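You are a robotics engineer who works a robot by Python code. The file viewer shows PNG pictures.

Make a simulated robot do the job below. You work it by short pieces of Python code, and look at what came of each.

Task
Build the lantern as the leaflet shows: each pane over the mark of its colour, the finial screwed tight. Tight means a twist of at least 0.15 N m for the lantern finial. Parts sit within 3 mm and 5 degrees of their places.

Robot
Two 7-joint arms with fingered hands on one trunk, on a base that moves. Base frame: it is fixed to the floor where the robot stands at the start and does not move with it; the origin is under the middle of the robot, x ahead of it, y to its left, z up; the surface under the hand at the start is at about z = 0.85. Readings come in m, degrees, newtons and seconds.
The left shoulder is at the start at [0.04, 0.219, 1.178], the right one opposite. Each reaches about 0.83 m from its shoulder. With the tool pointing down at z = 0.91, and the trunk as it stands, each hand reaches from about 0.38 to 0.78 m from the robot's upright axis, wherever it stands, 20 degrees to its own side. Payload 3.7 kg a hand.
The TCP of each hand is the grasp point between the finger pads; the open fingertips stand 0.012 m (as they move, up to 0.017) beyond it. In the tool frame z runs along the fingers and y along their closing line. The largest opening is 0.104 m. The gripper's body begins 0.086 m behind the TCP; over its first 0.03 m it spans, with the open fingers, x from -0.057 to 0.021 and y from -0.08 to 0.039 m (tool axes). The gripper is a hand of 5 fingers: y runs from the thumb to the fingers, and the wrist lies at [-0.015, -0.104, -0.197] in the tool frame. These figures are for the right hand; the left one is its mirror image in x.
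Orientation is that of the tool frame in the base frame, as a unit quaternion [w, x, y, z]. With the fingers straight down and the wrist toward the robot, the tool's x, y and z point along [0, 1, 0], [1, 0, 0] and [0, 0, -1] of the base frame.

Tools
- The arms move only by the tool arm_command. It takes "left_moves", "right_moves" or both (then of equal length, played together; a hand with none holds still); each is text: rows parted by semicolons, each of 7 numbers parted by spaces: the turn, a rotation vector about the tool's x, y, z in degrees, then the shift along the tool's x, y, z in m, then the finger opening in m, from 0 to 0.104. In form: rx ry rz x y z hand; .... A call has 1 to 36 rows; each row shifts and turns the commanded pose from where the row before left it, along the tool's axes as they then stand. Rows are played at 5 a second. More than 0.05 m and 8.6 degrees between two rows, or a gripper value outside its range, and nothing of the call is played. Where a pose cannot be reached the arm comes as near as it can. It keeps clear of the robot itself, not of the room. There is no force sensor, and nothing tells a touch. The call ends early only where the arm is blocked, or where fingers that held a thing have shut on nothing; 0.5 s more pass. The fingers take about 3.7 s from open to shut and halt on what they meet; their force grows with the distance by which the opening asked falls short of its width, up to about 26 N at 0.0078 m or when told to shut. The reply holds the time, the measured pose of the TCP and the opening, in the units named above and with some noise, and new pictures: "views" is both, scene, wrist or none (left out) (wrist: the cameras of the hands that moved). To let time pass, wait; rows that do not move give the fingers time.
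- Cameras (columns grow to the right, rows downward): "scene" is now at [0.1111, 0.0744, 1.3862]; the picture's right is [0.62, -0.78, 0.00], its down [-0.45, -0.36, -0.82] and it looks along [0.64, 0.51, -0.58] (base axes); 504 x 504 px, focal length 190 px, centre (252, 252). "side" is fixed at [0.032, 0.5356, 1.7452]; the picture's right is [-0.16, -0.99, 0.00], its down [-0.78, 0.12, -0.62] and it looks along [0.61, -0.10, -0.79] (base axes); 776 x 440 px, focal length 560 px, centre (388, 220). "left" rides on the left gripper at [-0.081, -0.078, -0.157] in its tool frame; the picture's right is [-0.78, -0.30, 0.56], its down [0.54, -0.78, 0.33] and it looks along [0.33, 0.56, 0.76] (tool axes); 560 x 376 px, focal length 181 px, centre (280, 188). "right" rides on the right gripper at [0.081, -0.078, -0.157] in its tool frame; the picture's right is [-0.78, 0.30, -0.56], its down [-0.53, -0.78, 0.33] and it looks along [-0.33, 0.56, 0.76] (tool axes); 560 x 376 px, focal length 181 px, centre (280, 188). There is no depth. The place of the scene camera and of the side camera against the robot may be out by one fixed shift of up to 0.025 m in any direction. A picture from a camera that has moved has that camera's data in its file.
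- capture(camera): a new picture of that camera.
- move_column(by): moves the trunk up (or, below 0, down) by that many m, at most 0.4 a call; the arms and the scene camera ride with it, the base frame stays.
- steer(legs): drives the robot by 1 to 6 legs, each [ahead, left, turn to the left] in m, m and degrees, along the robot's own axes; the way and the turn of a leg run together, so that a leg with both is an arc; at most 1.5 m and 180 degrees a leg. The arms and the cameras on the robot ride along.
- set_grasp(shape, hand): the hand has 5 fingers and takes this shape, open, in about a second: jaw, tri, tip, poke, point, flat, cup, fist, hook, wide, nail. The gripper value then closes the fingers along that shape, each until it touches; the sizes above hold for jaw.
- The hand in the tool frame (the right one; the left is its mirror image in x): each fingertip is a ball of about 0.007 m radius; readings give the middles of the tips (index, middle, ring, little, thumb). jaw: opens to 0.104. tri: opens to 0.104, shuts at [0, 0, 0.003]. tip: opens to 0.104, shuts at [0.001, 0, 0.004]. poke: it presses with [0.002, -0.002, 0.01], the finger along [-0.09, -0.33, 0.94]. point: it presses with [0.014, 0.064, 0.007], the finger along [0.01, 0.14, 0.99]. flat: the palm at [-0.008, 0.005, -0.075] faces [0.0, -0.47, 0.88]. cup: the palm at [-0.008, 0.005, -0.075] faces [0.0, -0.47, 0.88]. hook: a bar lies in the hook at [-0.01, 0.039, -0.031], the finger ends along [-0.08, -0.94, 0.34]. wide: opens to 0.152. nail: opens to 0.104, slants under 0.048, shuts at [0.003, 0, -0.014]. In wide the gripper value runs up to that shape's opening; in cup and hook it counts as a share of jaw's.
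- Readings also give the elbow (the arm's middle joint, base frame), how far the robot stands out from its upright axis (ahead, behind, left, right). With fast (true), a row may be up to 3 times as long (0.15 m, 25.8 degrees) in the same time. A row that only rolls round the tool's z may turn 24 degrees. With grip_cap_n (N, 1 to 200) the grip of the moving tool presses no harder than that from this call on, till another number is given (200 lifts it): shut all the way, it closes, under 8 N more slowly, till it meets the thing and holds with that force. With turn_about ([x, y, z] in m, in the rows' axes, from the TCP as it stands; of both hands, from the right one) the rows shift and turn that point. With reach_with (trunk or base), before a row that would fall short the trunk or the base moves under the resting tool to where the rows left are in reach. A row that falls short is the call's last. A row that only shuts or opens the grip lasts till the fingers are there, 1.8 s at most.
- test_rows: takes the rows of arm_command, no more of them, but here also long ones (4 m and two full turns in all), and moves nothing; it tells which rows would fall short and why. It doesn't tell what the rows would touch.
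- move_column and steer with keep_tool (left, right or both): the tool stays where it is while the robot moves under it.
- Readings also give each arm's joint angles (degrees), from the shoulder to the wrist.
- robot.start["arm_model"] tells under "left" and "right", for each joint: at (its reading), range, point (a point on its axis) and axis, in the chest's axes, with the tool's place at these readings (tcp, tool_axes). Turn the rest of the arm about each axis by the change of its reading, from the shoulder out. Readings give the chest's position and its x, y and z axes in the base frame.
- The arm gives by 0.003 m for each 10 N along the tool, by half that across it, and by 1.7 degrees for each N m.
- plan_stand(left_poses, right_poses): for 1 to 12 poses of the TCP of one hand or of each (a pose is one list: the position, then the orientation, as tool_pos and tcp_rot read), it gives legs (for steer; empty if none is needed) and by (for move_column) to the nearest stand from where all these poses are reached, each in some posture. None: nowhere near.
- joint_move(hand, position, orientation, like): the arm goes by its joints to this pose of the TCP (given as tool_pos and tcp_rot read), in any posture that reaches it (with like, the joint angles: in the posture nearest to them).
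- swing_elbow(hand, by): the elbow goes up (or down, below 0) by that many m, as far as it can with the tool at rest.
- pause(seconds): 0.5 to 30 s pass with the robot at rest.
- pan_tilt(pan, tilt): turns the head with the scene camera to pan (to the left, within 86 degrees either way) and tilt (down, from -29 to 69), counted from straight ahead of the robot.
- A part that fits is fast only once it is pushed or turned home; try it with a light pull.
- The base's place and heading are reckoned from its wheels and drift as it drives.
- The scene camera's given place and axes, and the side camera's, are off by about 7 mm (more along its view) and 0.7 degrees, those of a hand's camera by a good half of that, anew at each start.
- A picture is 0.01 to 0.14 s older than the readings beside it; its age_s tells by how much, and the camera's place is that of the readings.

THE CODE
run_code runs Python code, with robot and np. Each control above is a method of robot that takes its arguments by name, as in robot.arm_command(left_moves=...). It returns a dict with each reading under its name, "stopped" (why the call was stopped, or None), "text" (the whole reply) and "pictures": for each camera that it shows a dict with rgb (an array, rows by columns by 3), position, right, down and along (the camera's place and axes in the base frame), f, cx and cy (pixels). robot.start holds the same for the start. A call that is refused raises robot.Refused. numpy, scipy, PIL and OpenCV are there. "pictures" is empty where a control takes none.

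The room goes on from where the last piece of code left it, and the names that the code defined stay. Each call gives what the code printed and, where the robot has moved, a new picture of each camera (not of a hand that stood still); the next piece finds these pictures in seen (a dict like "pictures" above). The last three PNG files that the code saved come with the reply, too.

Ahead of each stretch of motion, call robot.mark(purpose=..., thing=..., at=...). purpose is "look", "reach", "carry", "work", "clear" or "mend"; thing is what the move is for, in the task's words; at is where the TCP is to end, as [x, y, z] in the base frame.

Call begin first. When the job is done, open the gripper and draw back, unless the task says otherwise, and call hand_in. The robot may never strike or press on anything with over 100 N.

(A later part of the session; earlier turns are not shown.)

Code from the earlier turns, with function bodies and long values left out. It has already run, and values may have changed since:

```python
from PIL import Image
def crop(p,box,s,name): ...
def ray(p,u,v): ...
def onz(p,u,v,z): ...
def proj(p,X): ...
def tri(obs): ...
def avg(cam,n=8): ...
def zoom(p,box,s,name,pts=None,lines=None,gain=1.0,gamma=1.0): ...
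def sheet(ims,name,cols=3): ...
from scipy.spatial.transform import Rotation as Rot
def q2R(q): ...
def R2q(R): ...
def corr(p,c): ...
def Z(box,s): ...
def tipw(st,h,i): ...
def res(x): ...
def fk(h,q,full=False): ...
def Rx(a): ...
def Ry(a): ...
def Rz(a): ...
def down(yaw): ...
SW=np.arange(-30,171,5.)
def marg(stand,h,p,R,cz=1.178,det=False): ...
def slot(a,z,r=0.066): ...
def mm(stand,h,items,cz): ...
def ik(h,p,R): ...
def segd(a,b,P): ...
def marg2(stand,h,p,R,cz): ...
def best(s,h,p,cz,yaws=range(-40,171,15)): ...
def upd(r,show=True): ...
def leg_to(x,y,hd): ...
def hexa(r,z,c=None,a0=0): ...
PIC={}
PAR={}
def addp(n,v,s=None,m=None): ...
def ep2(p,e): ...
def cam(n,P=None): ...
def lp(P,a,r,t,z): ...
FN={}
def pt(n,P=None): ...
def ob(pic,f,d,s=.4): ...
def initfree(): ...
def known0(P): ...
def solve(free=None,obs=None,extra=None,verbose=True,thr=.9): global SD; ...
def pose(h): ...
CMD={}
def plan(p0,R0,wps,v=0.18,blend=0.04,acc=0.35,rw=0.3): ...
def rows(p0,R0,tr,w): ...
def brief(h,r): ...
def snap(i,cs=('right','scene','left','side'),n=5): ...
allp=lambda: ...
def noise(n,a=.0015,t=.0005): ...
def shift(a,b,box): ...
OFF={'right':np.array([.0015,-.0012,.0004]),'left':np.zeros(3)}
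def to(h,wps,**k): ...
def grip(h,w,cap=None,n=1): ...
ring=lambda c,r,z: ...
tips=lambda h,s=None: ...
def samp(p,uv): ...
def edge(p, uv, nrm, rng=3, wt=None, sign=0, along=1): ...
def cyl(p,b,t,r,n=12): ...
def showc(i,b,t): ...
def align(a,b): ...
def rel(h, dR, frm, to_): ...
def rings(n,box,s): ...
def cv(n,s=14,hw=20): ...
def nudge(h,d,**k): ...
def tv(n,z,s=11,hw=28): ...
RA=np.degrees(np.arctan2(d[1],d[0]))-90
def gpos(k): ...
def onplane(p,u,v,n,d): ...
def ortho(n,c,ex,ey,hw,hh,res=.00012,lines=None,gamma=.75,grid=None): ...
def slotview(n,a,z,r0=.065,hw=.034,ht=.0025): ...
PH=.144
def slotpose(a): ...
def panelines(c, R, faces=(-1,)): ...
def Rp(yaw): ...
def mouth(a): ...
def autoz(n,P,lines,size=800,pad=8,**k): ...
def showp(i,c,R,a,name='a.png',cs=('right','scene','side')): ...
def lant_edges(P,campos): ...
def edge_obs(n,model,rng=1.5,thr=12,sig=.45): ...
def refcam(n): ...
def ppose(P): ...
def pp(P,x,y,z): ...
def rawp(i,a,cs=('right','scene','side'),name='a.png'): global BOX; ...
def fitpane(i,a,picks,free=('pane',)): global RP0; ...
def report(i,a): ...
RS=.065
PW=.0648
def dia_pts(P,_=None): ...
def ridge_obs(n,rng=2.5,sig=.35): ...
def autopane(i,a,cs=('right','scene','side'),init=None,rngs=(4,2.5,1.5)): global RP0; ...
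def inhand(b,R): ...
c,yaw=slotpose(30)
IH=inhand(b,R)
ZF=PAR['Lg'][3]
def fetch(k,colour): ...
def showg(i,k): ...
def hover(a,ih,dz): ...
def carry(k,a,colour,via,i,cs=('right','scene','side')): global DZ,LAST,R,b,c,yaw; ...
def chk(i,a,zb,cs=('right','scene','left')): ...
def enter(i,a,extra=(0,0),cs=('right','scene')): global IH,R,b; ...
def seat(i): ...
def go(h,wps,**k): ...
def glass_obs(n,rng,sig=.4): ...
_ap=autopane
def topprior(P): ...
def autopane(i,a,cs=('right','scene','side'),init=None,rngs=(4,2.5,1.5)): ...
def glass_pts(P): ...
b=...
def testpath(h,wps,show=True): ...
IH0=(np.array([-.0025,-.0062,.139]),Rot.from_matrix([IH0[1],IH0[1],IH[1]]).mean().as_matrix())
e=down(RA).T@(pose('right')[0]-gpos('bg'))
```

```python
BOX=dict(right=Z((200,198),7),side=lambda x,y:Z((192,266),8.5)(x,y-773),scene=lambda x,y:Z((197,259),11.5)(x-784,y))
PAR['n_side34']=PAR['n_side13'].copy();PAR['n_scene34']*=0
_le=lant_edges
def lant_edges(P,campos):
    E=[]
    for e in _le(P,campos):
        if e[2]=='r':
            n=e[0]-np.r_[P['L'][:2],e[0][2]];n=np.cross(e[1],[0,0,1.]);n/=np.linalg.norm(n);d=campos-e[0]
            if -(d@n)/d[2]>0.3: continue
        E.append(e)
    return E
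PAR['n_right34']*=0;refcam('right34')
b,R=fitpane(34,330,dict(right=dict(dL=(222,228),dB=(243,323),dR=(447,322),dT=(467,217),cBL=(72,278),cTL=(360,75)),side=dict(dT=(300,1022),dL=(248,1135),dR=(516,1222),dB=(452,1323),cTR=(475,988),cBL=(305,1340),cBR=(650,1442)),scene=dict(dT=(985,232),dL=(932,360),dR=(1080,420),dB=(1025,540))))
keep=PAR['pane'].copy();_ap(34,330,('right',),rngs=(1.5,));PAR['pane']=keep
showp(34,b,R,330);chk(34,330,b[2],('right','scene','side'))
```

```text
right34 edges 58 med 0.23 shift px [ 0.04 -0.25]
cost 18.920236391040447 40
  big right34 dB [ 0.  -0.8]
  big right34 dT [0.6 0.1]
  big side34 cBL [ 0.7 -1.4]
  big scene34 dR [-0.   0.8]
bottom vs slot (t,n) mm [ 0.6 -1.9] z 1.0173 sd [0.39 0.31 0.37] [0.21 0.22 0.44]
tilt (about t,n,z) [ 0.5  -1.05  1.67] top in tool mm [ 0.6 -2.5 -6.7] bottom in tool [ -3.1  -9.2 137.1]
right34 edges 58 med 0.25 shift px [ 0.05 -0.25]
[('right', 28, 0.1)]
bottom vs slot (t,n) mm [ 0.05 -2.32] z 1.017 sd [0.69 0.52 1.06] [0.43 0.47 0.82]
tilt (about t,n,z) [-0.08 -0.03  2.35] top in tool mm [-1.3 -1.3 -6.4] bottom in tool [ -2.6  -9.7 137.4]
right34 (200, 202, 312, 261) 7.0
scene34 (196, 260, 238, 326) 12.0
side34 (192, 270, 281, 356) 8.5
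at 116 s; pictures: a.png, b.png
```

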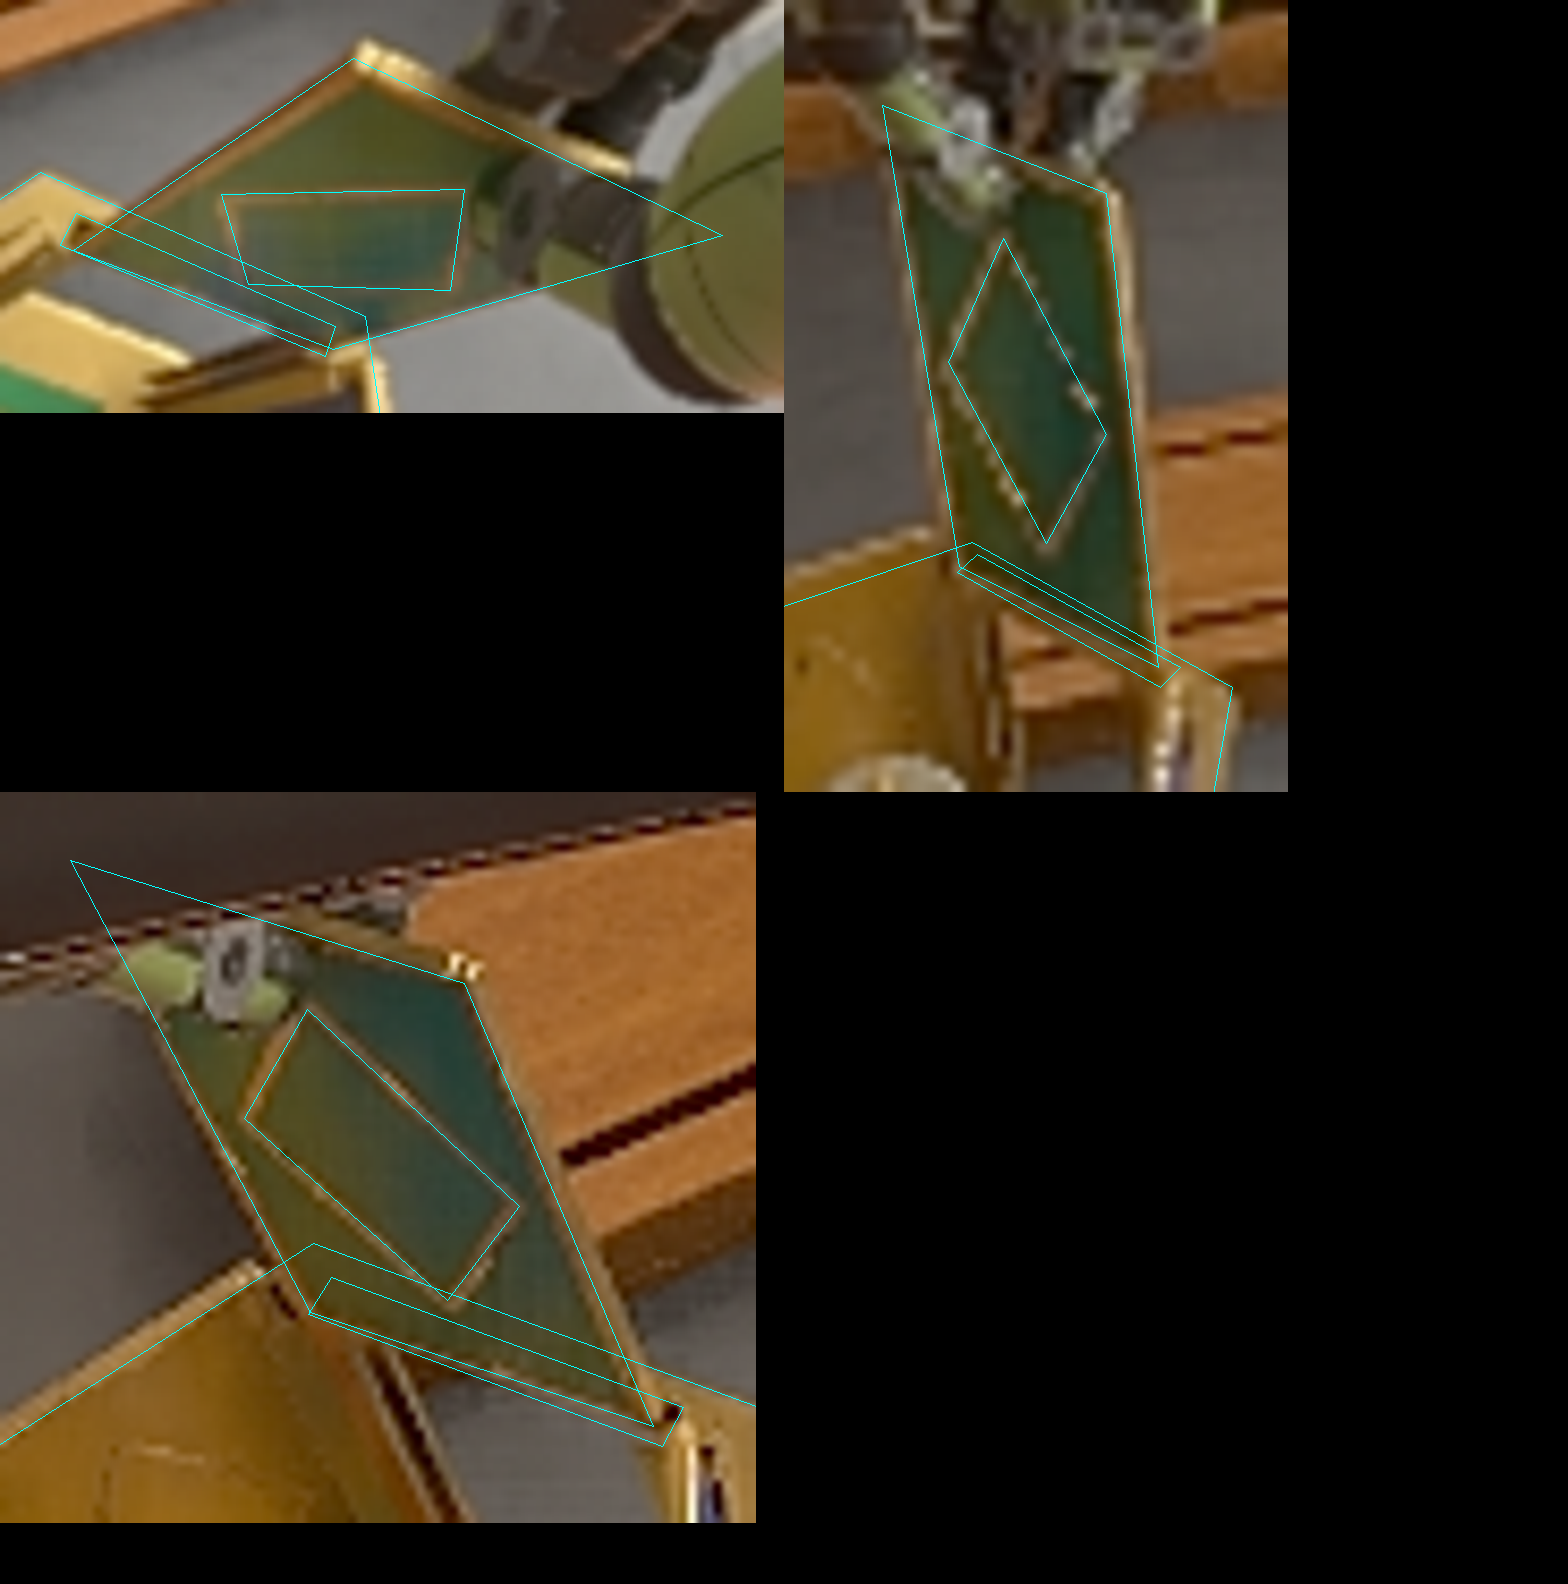

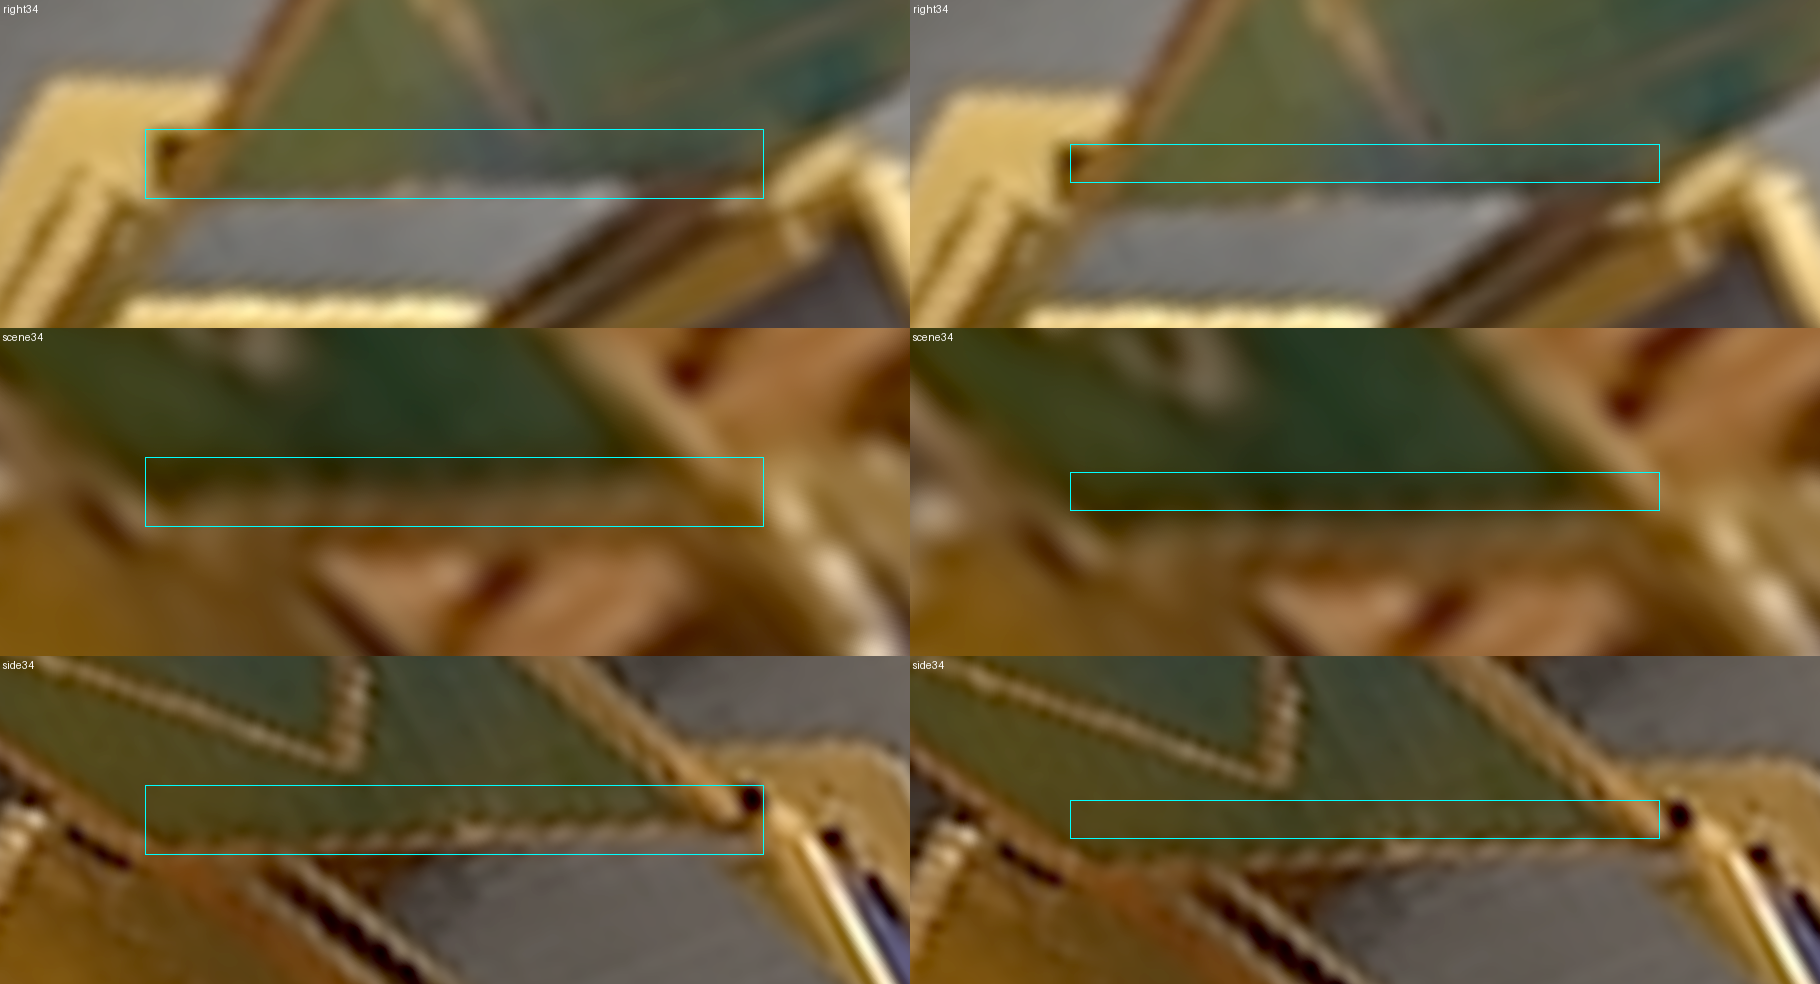

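```python
PAR['pane'][3:]=RP0@[.3,-.6,2.7];R=ppose(PAR)[1]
autopane=_ap
if enter(35,330,(.0003,.0005),cs=('right','side')):
    seat(36);showp(36,c+[0,0,ZF],RP0,330,'b.png',cs=('right','scene','side'))
```

```text
right t 118.6 stop None p [0.4286 0.672  1.1369] ypr [-35.35  -2.83   0.73] w 0.0 q [119.1, 14.1, -113.5, 83.7, 86.8, -101.2, 123.6] el [0.2979, 0.4338, 1.3741] chest [-0.1112, 0.5375, 1.2288]
   err mm [ 1.  -1.5  1.2] deg [-0.09 -0.07  0.2 ]
right35 edges 55 med 0.12 shift px [-0.3   0.56]
side35 edges 27 med 0.19 shift px [-0.1   0.02]
[('right', 28, 0.16), ('side', 34, 0.15)]
bottom vs slot (t,n) mm [-0.82  1.2 ] z 0.9989 sd [0.37 0.32 0.26] [0.24 0.24 0.43]
tilt (about t,n,z) [ 0.22 -0.54  0.42] top in tool mm [ 0.9 -2.2 -6.1] bottom in tool [ -2.3  -8.7 137.7]
right35 (202, 202, 313, 262) 7.0
scene35 (198, 265, 238, 328) 12.5
side35 (197, 274, 281, 357) 9.5
right t 121.3 stop None p [0.4267 0.6709 1.0192] ypr [-35.62  -2.98   1.04] w 0.0 q [108.7, 13.0, -119.9, 87.3, 80.1, -92.8, 133.9] el [0.3186, 0.4481, 1.3185] chest [-0.1113, 0.5382, 1.2281]
   err mm [ 0.1 -1.7  3.9] deg [ 0.07 -0.38 -0.05]
bottom z by hand 0.8819640098152521 frame shift (array([0.0296, 0.0693], dtype=float32), 0.988)
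right36 (202, 200, 312, 261) 7.0
scene36 (202, 296, 238, 353) 14.0
side36 (220, 319, 292, 390) 11.0
at 121 s; pictures: scene, right, side, a.png, b.png
```

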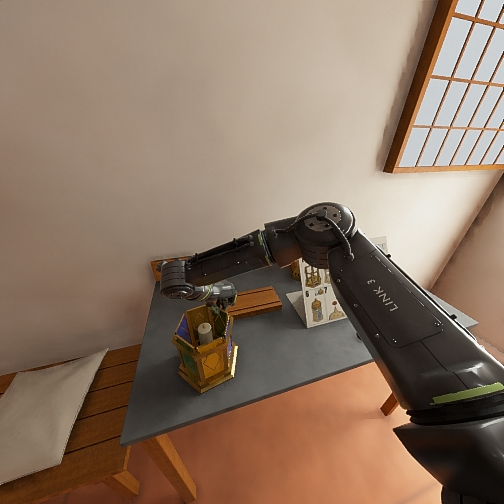

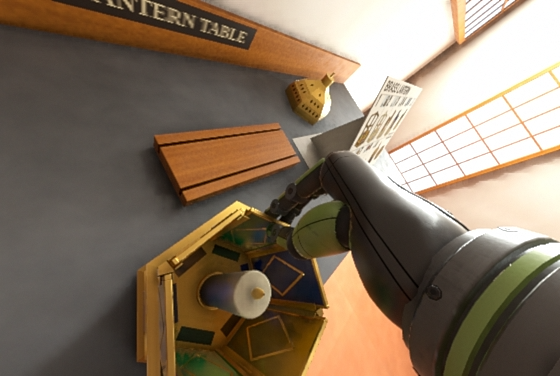

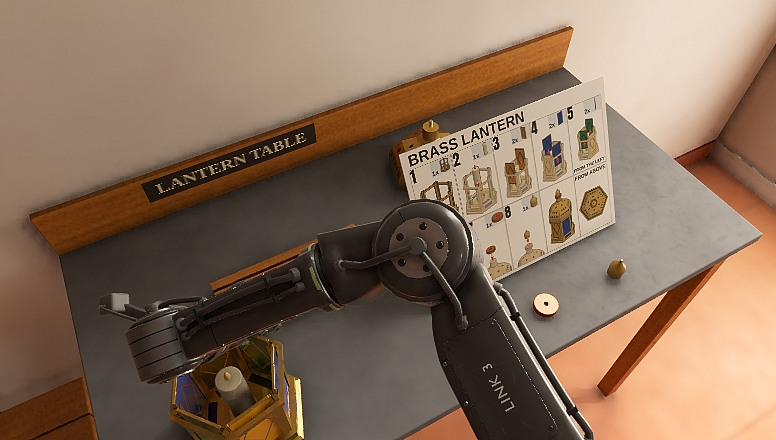

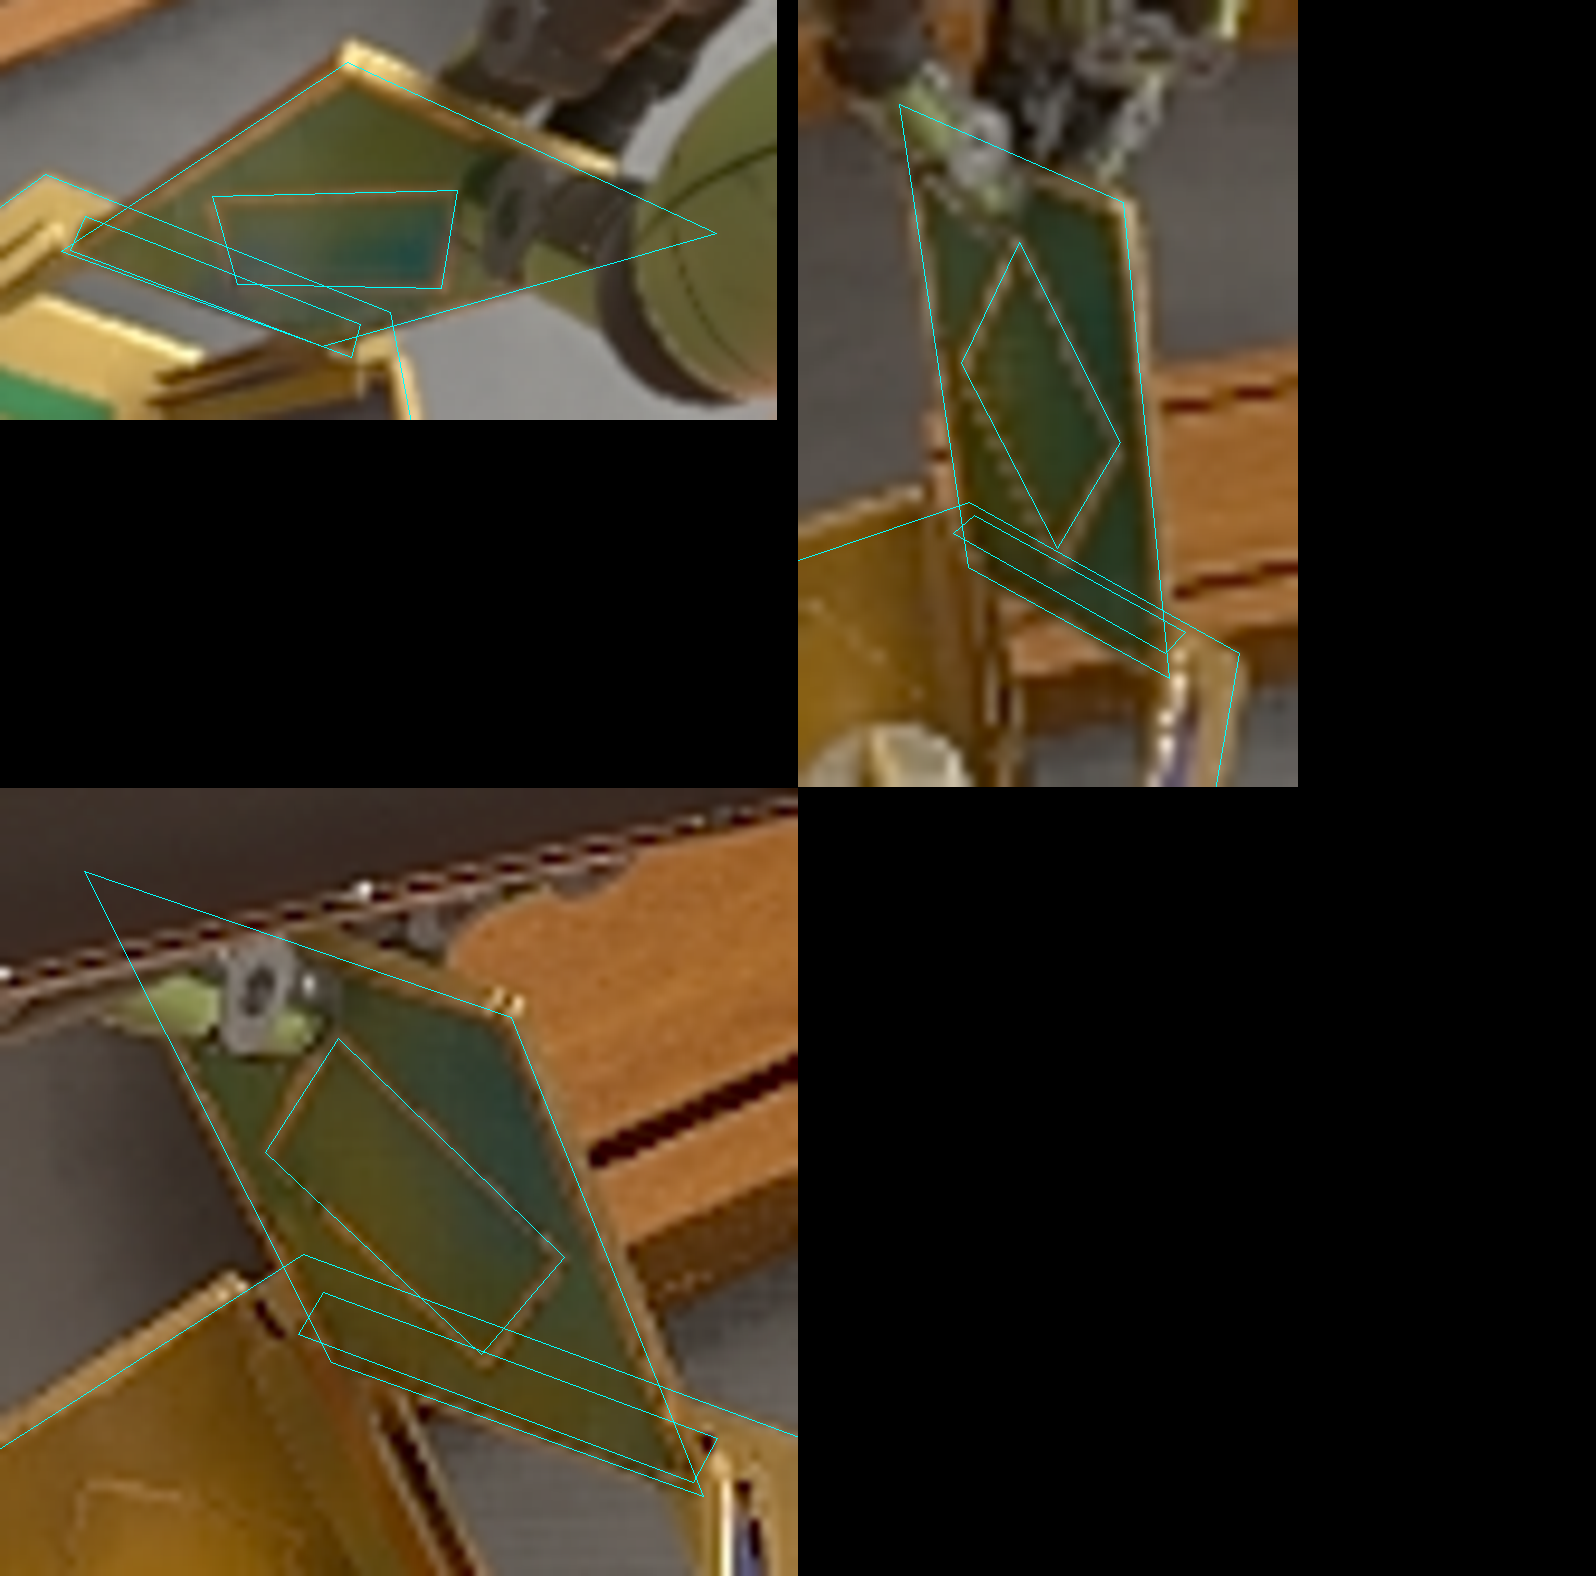

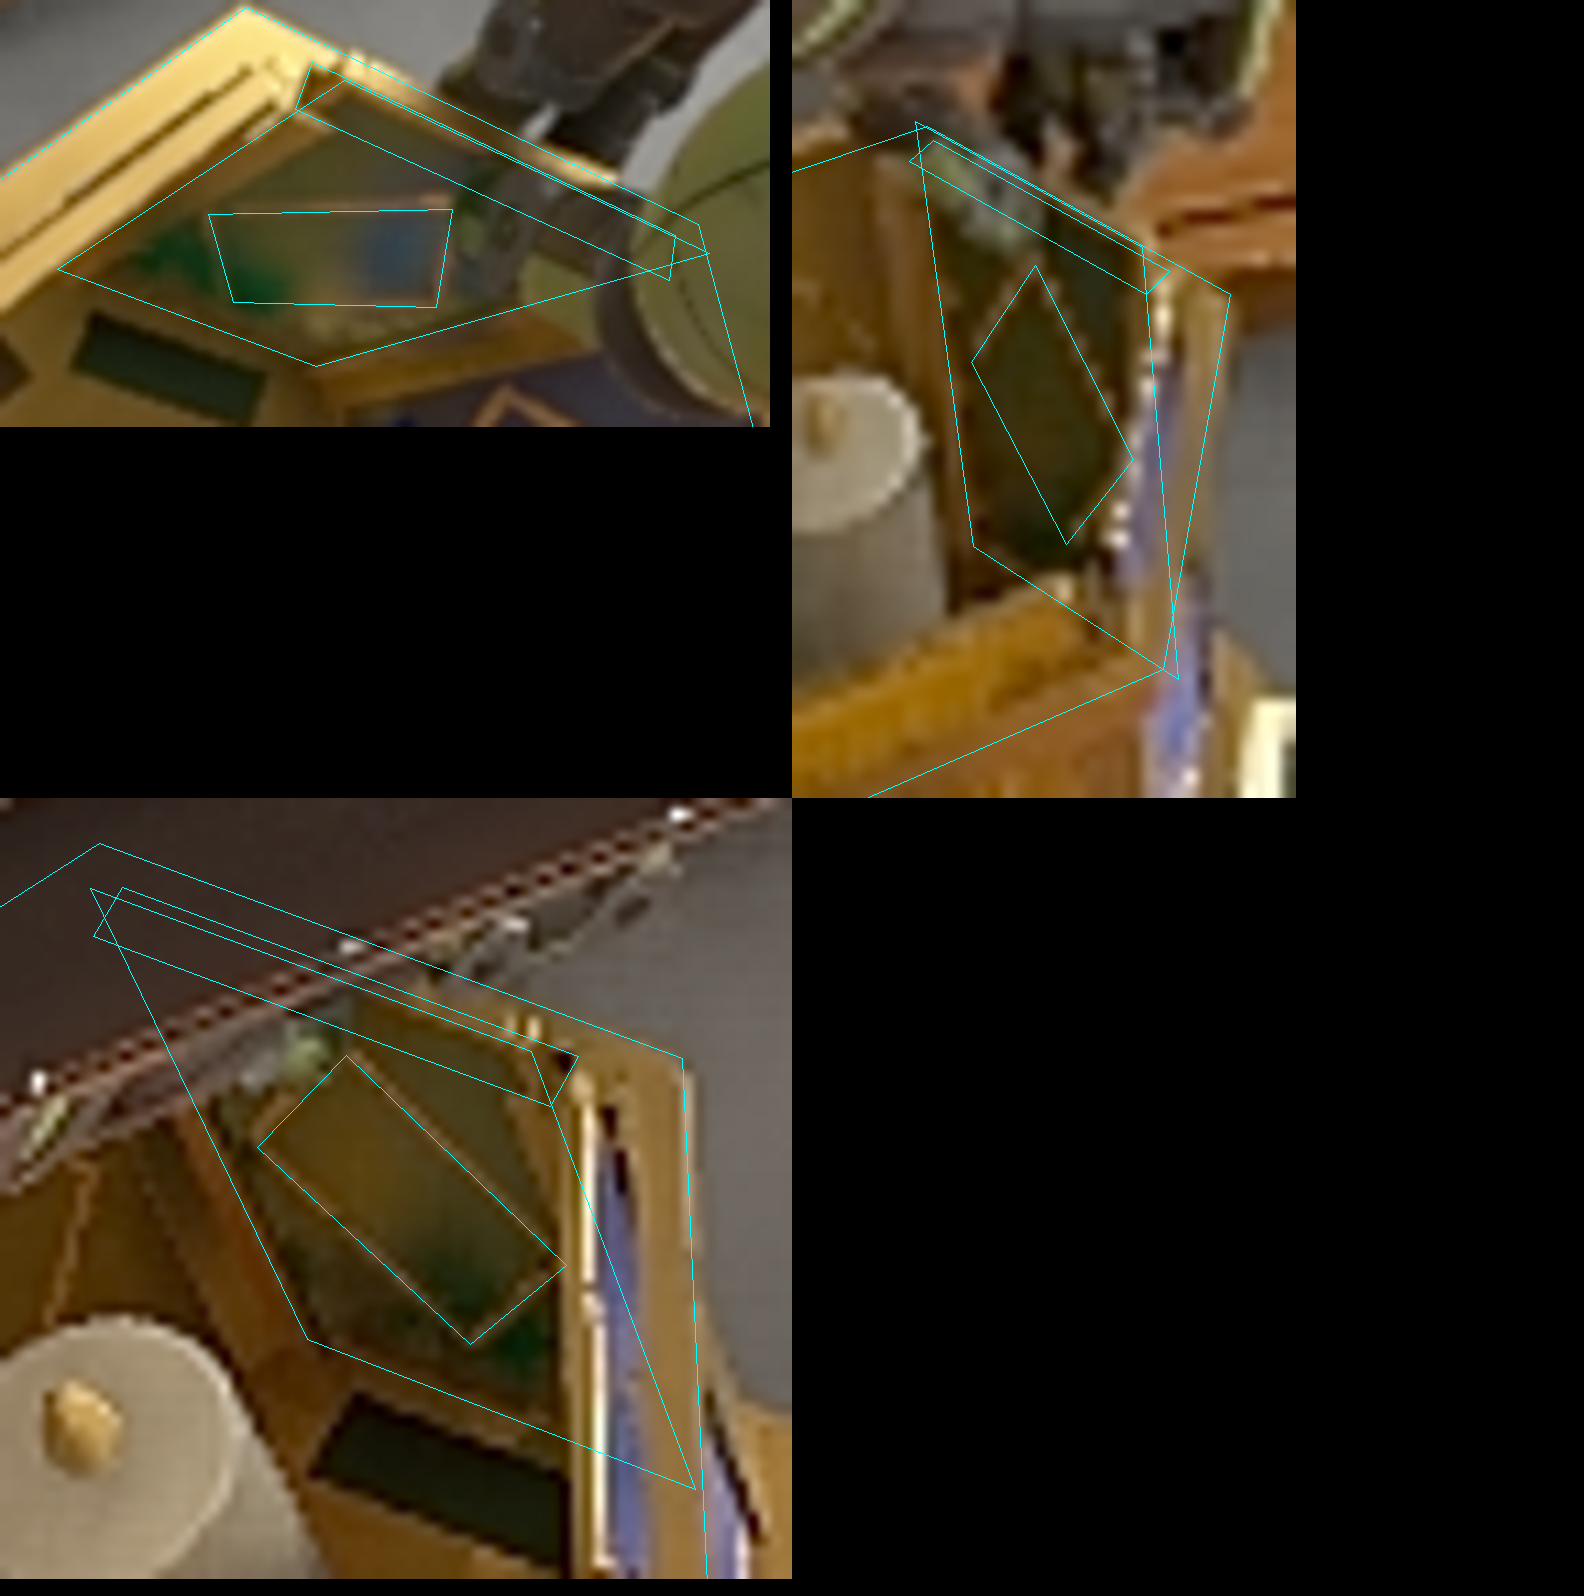

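```python
RB={'right30':(262,75),'right32':(287,50),'right34':(255,92),'right36':(275,62),'side0':(383,112)}
sheet([zoom(cam(n),(x,y,x+70,y+70) if n!='side0' else (x,y,x+84,y+84),12 if n!='side0' else 10,None,gamma=.85) for n,(x,y) in list(RB.items())[1:]],'a.png',2)
```

```text
at 121 s; pictures: a.png
```

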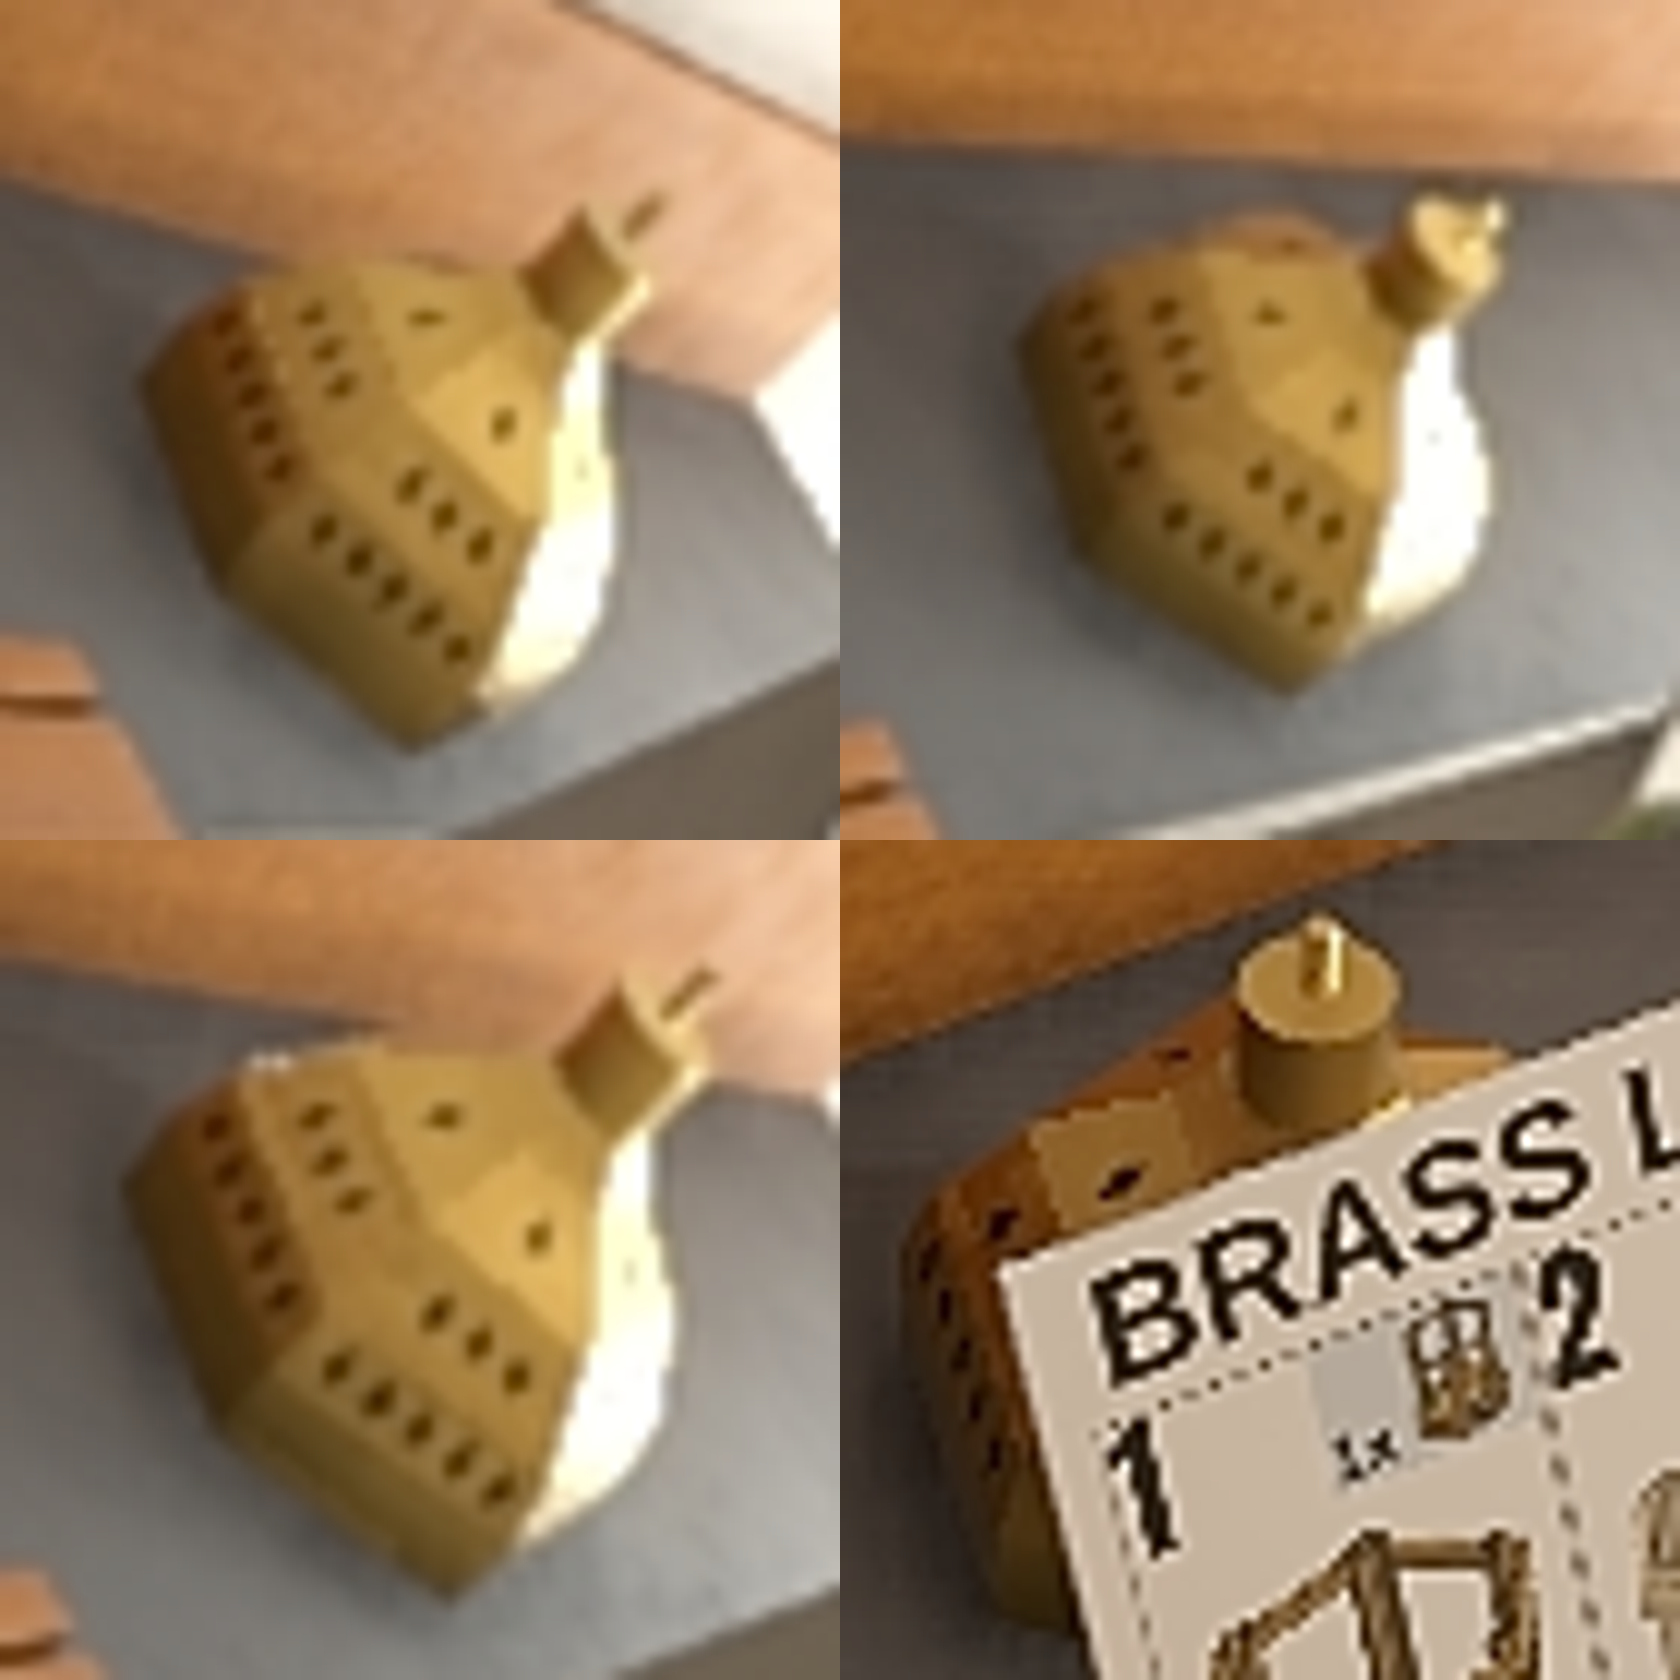

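```python
ZT=.854
addp('roof',[.85,.31,ZT,6,0,0],[.05,.05,.001,20,.05,.05])
addp('Rg',[.088, .07,.04,.013, .056,.062,.013, .033,.082, .12,.14])
def rR(P): return Rot.from_rotvec(np.radians([P['roof'][4],P['roof'][5],0])).as_matrix()@Rz(P['roof'][3])
def rp(P,a,r,t,z):
    a=np.radians(a);return P['roof'][:3]+rR(P)@[r*np.cos(a)-t*np.sin(a),r*np.sin(a)+t*np.cos(a),z]
for k in range(6):
    FN['v%d'%k]=lambda P,k=k:rp(P,60*k,P['Rg'][0],0,0)
    for j in range(5): FN['h%d5%d'%(k,j)]=lambda P,k=k,j=j:rp(P,30+60*k,P['Rg'][1],(j-2)*P['Rg'][3],P['Rg'][2])
    for j in range(3): FN['h%d3%d'%(k,j)]=lambda P,k=k,j=j:rp(P,30+60*k,P['Rg'][4],(j-1)*P['Rg'][6],P['Rg'][5])
    FN['h%d10'%k]=lambda P,k=k:rp(P,30+60*k,P['Rg'][7],0,P['Rg'][8])
FN['knob']=lambda P:rp(P,0,0,0,P['Rg'][9]);FN['stud']=lambda P:rp(P,0,0,0,P['Rg'][10])
RO=[]
def rob(n,f,d,L=None):
    for k,v in d.items():
        if isinstance(v,list):
            for j,uv in enumerate(v):
                if uv: (RO if L is None else L).append((n,k+str(j),np.array(f(*uv)),.25))
        else: (RO if L is None else L).append((n,k,np.array(f(*v)),.4))
def ZO(box,s,ox=0,oy=0): return lambda x,y:(box[0]+(x-ox)/s,box[1]+(y-oy)/s)
rob('right32',ZO((287,50),12),dict(v1=(140,380),v2=(222,592),v3=(412,753),h15=[(222,326),(234,360),(248,394),(264,430),(280,466)],h13=[(312,314),(326,352),(343,384)],h11=[(425,318)],h25=[(324,528),(359,558),(394,588),(427,618),(460,648)],h23=[(412,485),(445,514),(480,545)],h21=[(503,425)],knob=(618,245),stud=(665,200)))
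rob('right34',ZO((255,92),12,840),dict(v1=(1016,350),v2=(1078,555),v3=(1287,697),h15=[(1088,308),(1097,345),(1106,383),(1117,419),(1131,455)],h13=[(1163,309),(1176,346),(1186,383)],h11=[(1268,316)],h25=[(1177,519),(1213,543),(1249,568),(1284,592),(1320,613)],h23=[(1263,476),(1296,501),(1332,524)],h21=[(1347,417)],knob=(1456,242),stud=(1497,210)))
rob('right36',ZO((275,62),12,0,840),dict(v1=(122,1195),v2=(220,1437),v3=(452,1605),h15=[(216,1126),(231,1168),(248,1212),(265,1254),(284,1298)],h13=[(318,1114),(334,1158),(356,1198)],h11=[(442,1115)],h25=[(338,1364),(378,1397),(420,1430),(458,1461),(497,1491)],h23=[(437,1312),(477,1342),(516,1374)],h21=[(539,1237)],knob=(663,1017),stud=(718,968)))
rob('side0',ZO((383,112),10,840,840),dict(knob=(1318,988),stud=(1322,927),h15=[(930,1265),(944,1305),(960,1355),(976,1403),(994,1455)],h11=[(1121,1182)],h13=[(1003,1222)],h01=[(1175,1055)],v2=(1000,1612)))
for n in ('right32','right34','right36'): noise(n,.002,.0008)
solve(['roof','Rg','n_right32','n_right34','n_right36'],RO,[],True,.7)
print(PAR['roof'],SD['roof']);print(PAR['Rg'],SD['Rg'])
p=cam('side0');print('knob dia',16.2/560.3*((pt('knob')-p['position'])@p['along']),'stud',4/560.3*((pt('knob')-p['position'])@p['along']))
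for n in ('lTL','lTR','lBL','lBR','washer','fintip'): print(n,pt(n))
print('table edge',[onz(p,*uv,ZT) for uv in ((762,234),(580,338),(400,436))],'backboard',onz(p,563,68,ZT),onz(p,60,255,ZT))
```

```text
cost 24.790171460693053 184
  big right32 v2 [-0.7 -0.4]
  big right32 stud [ 0.  -0.7]
  big right36 v1 [ 0.1 -0.8]
[ 0.8507  0.31    0.8536  3.2467 -0.0034  0.0084] [0.001  0.0004 0.001  0.2767 0.0497 0.0504]
[0.086  0.0735 0.0349 0.0145 0.0612 0.0571 0.0143 0.0397 0.0784 0.1236
 0.1399] [0.0007 0.0003 0.0007 0.0001 0.0004 0.0007 0.0003 0.0004 0.0007 0.001
 0.001 ]
knob dia 0.032734221990139395 stud 0.008082523948182568
lTL [0.649  0.415  1.1168]
lTR [0.7802 0.0172 1.1168]
lBL [0.5046 0.3669 0.857 ]
lBR [ 0.6389 -0.0321  0.8567]
washer [0.4805 0.1714 0.8632]
fintip [0.5262 0.0177 0.8962]
table edge [array([ 0.5634, -0.311 ,  0.854 ]), array([0.4099, 0.1331, 0.854 ]), array([0.2988, 0.4739, 0.854 ])] backboard [ 1.1407 -0.1114  0.854 ] [0.7479 1.0618 0.854 ]
at 121 s; pictures: none, as the robot has not moved
```

```python
TA=18.6;U=Rz(TA)[:,0];V=Rz(TA)[:,1]
LE=np.array([pt('lTL')+(pt('lTR')-pt('lTL'))*t+(pt('lBL')-pt('lTL'))*s for t in np.linspace(0,1,31) for s in (0,.15,.3,.5,.75)])
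ROOF=np.r_[PAR['roof'][:2],.968];Lc=np.r_[PAR['L'][:2],0]
def marg3(stand,h,p,R,cz=1.228,swmax=135):
    x,y,hd=stand;Rb=Rz(hd);o=np.array([x,y,cz])
    r=ik(h,Rb.T@(np.array(p)-o),Rb.T@R)
    if r is None: return -99,0,0
    Q,mg,el,w=r
    m=np.where(Q[:,:,5]<0,mg,-98);m=np.minimum(m,Q[:,:,3]-20).max(0);m[SW>swmax]=-97
    c=segd(el@Rb.T+o,np.tile(Rb@w+o,(len(el),1)),LE)
    sc=np.where(m>10,np.minimum(c,.11)*1000+m*.1,m-100);i=sc.argmax()
    return int(m[i]),int(c[i]*1000),int(SW[i])
def yr(s,p,thr=10):
    ys=[y for y in range(-90,271,10) if (lambda r:r[0]>thr and r[1]>75)(marg3(s,'right',p,down(y)))]
    out=[];
    for y in ys:
        if out and y-out[-1][1]==10: out[-1][1]=y
        else: out.append([y,y])
    return out
for hd in (40,52,64):
  for u in (0.15,0.19,0.23):
    for v in (0.25,0.33,0.41):
        s=(*(U*u+V*v)[:2],hd)
        print(hd,u,v,'roof',yr(s,ROOF),'wash',yr(s,pt('washer')),'fin',yr(s,pt('fintip')-[0,0,.022]),'screw',yr(s,Lc+[0,0,1.16]))
```

```text
40 0.15 0.25 roof [[-50, -40]] wash [[70, 260]] fin [[-90, -70], [10, 210], [260, 270]] screw [[30, 150]]
40 0.15 0.33 roof [[-50, -50]] wash [[40, 230]] fin [[-90, 180], [240, 270]] screw [[-10, 180]]
40 0.15 0.41 roof [] wash [[-90, -60], [0, 200], [250, 270]] fin [[-90, 150], [230, 270]] screw [[-30, 190]]
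40 0.19 0.25 roof [[-70, -30], [60, 60], [80, 80]] wash [[-90, -90], [90, 270]] fin [[20, 210]] screw [[30, 160]]
40 0.19 0.33 roof [[-70, -40]] wash [[50, 240]] fin [[-90, 180], [240, 270]] screw [[-10, 190]]
40 0.19 0.41 roof [[-70, -60], [-40, -40]] wash [[-90, -80], [10, 210], [270, 270]] fin [[-90, 150], [230, 270]] screw [[-30, 210]]
40 0.23 0.25 roof [[-90, -30], [40, 110], [270, 270]] wash [[110, 240]] fin [[30, 220]] screw [[40, 170]]
40 0.23 0.33 roof [[-90, -50], [-30, -20], [40, 40], [70, 90], [260, 270]] wash [[60, 240]] fin [[-90, -80], [-30, 180], [240, 270]] screw [[0, 200]]
40 0.23 0.41 roof [[-80, -20]] wash [[20, 220]] fin [[-90, 150], [230, 270]] screw [[-20, 220]]
52 0.15 0.25 roof [[-70, -60], [-40, -40], [50, 50], [70, 70]] wash [[70, 260]] fin [[-90, -80], [0, 200], [250, 270]] screw [[-10, 180]]
52 0.15 0.33 roof [[-70, -70], [-50, -50]] wash [[40, 230]] fin [[-90, 170], [240, 270]] screw [[-20, 200]]
52 0.15 0.41 roof [[-70, -70], [-50, -50], [-30, -30]] wash [[-90, -70], [-10, 200], [250, 270]] fin [[-90, 140], [220, 270]] screw [[-30, 210]]
52 0.19 0.25 roof [[-80, -20], [40, 70], [100, 100]] wash [[90, 240]] fin [[10, 200], [240, 260]] screw [[0, 190]]
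52 0.19 0.33 roof [[-90, -20], [50, 60], [80, 80], [270, 270]] wash [[50, 250]] fin [[-90, 170], [230, 270]] screw [[-20, 210]]
52 0.19 0.41 roof [[-90, -80], [-50, -20], [270, 270]] wash [[-90, -90], [0, 200], [240, 270]] fin [[-90, 140], [220, 270]] screw [[-30, 220]]
52 0.23 0.25 roof [[-90, -10], [40, 70], [90, 110], [130, 130], [250, 270]] wash [[110, 210]] fin [[10, 90], [120, 200], [240, 240]] screw [[0, 200]]
52 0.23 0.33 roof [[-90, -20], [40, 80], [100, 100], [250, 270]] wash [[50, 230]] fin [[-90, 80], [110, 170], [240, 270]] screw [[-10, 220]]
52 0.23 0.41 roof [[-90, -20], [250, 270]] wash [[10, 200], [240, 250]] fin [[-90, 70], [90, 140], [220, 270]] screw [[-20, 230]]
64 0.15 0.25 roof [[-90, -70], [-50, -20], [40, 90], [270, 270]] wash [[70, 250]] fin [[-90, -80], [-20, 90], [130, 190], [240, 270]] screw [[-10, 200]]
64 0.15 0.33 roof [[-90, -80], [-60, -20], [270, 270]] wash [[30, 220], [250, 260]] fin [[-90, 80], [120, 160], [230, 270]] screw [[-20, 210]]
64 0.15 0.41 roof [[-80, -30]] wash [[-90, -70], [-30, 90], [130, 190], [240, 270]] fin [[-90, 70], [100, 130], [210, 270]] screw [[-30, 220]]
64 0.19 0.25 roof [[-90, -20], [40, 110], [250, 270]] wash [[80, 220]] fin [[-10, 90], [160, 180], [230, 260]] screw [[-10, 210]]
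64 0.19 0.33 roof [[-90, -20], [40, 70], [90, 90], [250, 250], [270, 270]] wash [[60, 110], [140, 240]] fin [[-90, 70], [220, 270]] screw [[-20, 220]]
64 0.19 0.41 roof [[-90, -20], [260, 270]] wash [[-90, -90], [-10, 90], [150, 180], [230, 270]] fin [[-90, 60], [120, 120], [210, 270]] screw [[-20, 30], [100, 240]]
64 0.23 0.25 roof [[-90, -10], [40, 70], [90, 130], [150, 150], [260, 270]] wash [[90, 120], [150, 190]] fin [[-10, 80], [240, 240]] screw [[-10, 220]]
64 0.23 0.33 roof [[-90, -20], [40, 80], [110, 120], [250, 270]] wash [[80, 100], [170, 220]] fin [[-90, 70], [230, 270]] screw [[-20, 230]]
64 0.23 0.41 roof [[-90, -20], [60, 60], [80, 90], [240, 270]] wash [[-10, 80], [230, 250]] fin [[-90, 60], [220, 220], [240, 270]] screw [[-90, -90], [-10, 20], [120, 270]]
at 121 s; pictures: none, as the robot has not moved
```

```python
for u,v,hd in ((.19,.35,52),(.2,.35,52),(.19,.33,55)):
  s=(*(U*u+V*v)[:2],hd);Rb=Rz(hd);o=np.array([s[0],s[1],1.228])
  for y in (-25,-35,-45):
    Q,mg,el,w=ik('right',Rb.T@(ROOF-o),Rb.T@down(y));cl=segd(el@Rb.T+o,np.tile(Rb@w+o,(len(el),1)),LE)
    print(u,v,hd,y,[(int(SW[j]),int(cl[j]*1000),int(mg[0,j])) for j in (26,28,30,32,34)],Q[0,30].round(0))
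p,_=pose('right');robot.mark(purpose='clear',thing='green pane',at=[float(p[0]),float(p[1]),1.12])
grip('right',.024)
p0,R0=CMD['right']
go('right',[(p0+[0,0,.05],R0),([.47,.63,1.13],down(-38))],w=lambda i,n:.024 if i<2 else .052,blend=.02)
snap(37)
def panetops(): return [[lp(PAR,a,RS+dr,t,ZF+PH) for dr,t in ((-.0021,-PW/2),(.0021,-PW/2),(.0021,PW/2),(-.0021,PW/2),(-.0021,-PW/2))] for a in range(30,360,60)]
for n in ('right37','left37'): refcam(n)
PAR['n_side37']=PAR['n_side13'].copy()
ls=panetops();sheet([autoz(k+'37',hexa(.095,1.02,Lc)+hexa(.097,.856,Lc) if k!='left' else hexa(.06,1.0,Lc)+hexa(.11,.856,Lc),ls,size=900,pad=3,gamma=.7) for k in ('right','scene','side','left')],'a.png',2)
```

```text
0.19 0.35 52 -25 [(100, 64, 40), (110, 70, -1), (120, 75, -19), (130, 79, -29), (140, 81, -28)] [ 139.   74. -167.   81.   66.  -59.   92.]
0.19 0.35 52 -35 [(100, 66, 37), (110, 74, 8), (120, 79, -11), (130, 84, -23), (140, 88, -32)] [ 131.   72. -158.   78.   68.  -66.  100.]
0.19 0.35 52 -45 [(100, 69, 31), (110, 77, 16), (120, 85, -3), (130, 90, -17), (140, 94, -27)] [ 123.   70. -151.   74.   71.  -72.  106.]
0.2 0.35 52 -25 [(100, 64, 37), (110, 70, -9), (120, 76, -24), (130, 79, -32), (140, 82, -25)] [ 145.   74. -172.   84.   65.  -60.   94.]
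0.2 0.35 52 -35 [(100, 66, 37), (110, 74, 3), (120, 80, -15), (130, 85, -26), (140, 89, -30)] [ 135.   73. -163.   81.   67.  -66.  101.]
0.2 0.35 52 -45 [(100, 69, 31), (110, 78, 12), (120, 86, -7), (130, 91, -20), (140, 96, -29)] [ 127.   71. -154.   78.   70.  -72.  108.]
0.19 0.33 55 -25 [(100, 64, 32), (110, 71, -17), (120, 76, -30), (130, 80, -28), (140, 82, -22)] [ 150.   75. -177.   84.   65.  -61.   95.]
0.19 0.33 55 -35 [(100, 67, 36), (110, 75, -2), (120, 81, -20), (130, 86, -30), (140, 89, -28)] [ 140.   74. -167.   82.   67.  -67.  102.]
0.19 0.33 55 -45 [(100, 69, 30), (110, 79, 8), (120, 86, -10), (130, 92, -23), (140, 96, -32)] [ 130.   72. -158.   78.   70.  -73.  109.]
right t 122.7 stop None p [0.4257 0.6704 1.0156] ypr [-35.5   -2.93   0.68] w 0.0245 q [108.4, 13.0, -119.8, 87.3, 80.0, -92.8, 133.9] el [0.3141, 0.4489, 1.32] chest [-0.1104, 0.5384, 1.2285]
   err mm [-0.9 -2.2  0.3] deg [-0.19 -0.13  0.04]
   tips [[0.0092, 0.0202, 0.0032], [-0.0083, 0.0185, 0.0034], [-0.025, -0.007, -0.0568], [-0.0374, -0.008, -0.0622], [-0.0003, -0.0201, 0.0025]]
right t 125.1 stop None p [0.4706 0.6281 1.1298] ypr [-38.31  -0.25   0.26] w 0.0515 q [118.5, 21.1, -115.6, 82.1, 85.8, -98.4, 118.4] el [0.3075, 0.3965, 1.3678] chest [-0.1115, 0.538, 1.2291]
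   err mm [ 0.6 -1.9 -0.2] deg [ 0.05 -0.36 -0.3 ]
right37 edges 58 med 0.11 shift px [ 0.27 -0.99]
left37 edges 23 med 0.37 shift px [0.74 1.  ]
right37 (83, 252, 268, 476) 4.0
scene37 (163, 297, 241, 397) 9.0
side37 (157, 310, 307, 484) 5.0
left37 (419, -7, 544, 118) 7.0
at 125 s; pictures: scene, right, side, a.png
```

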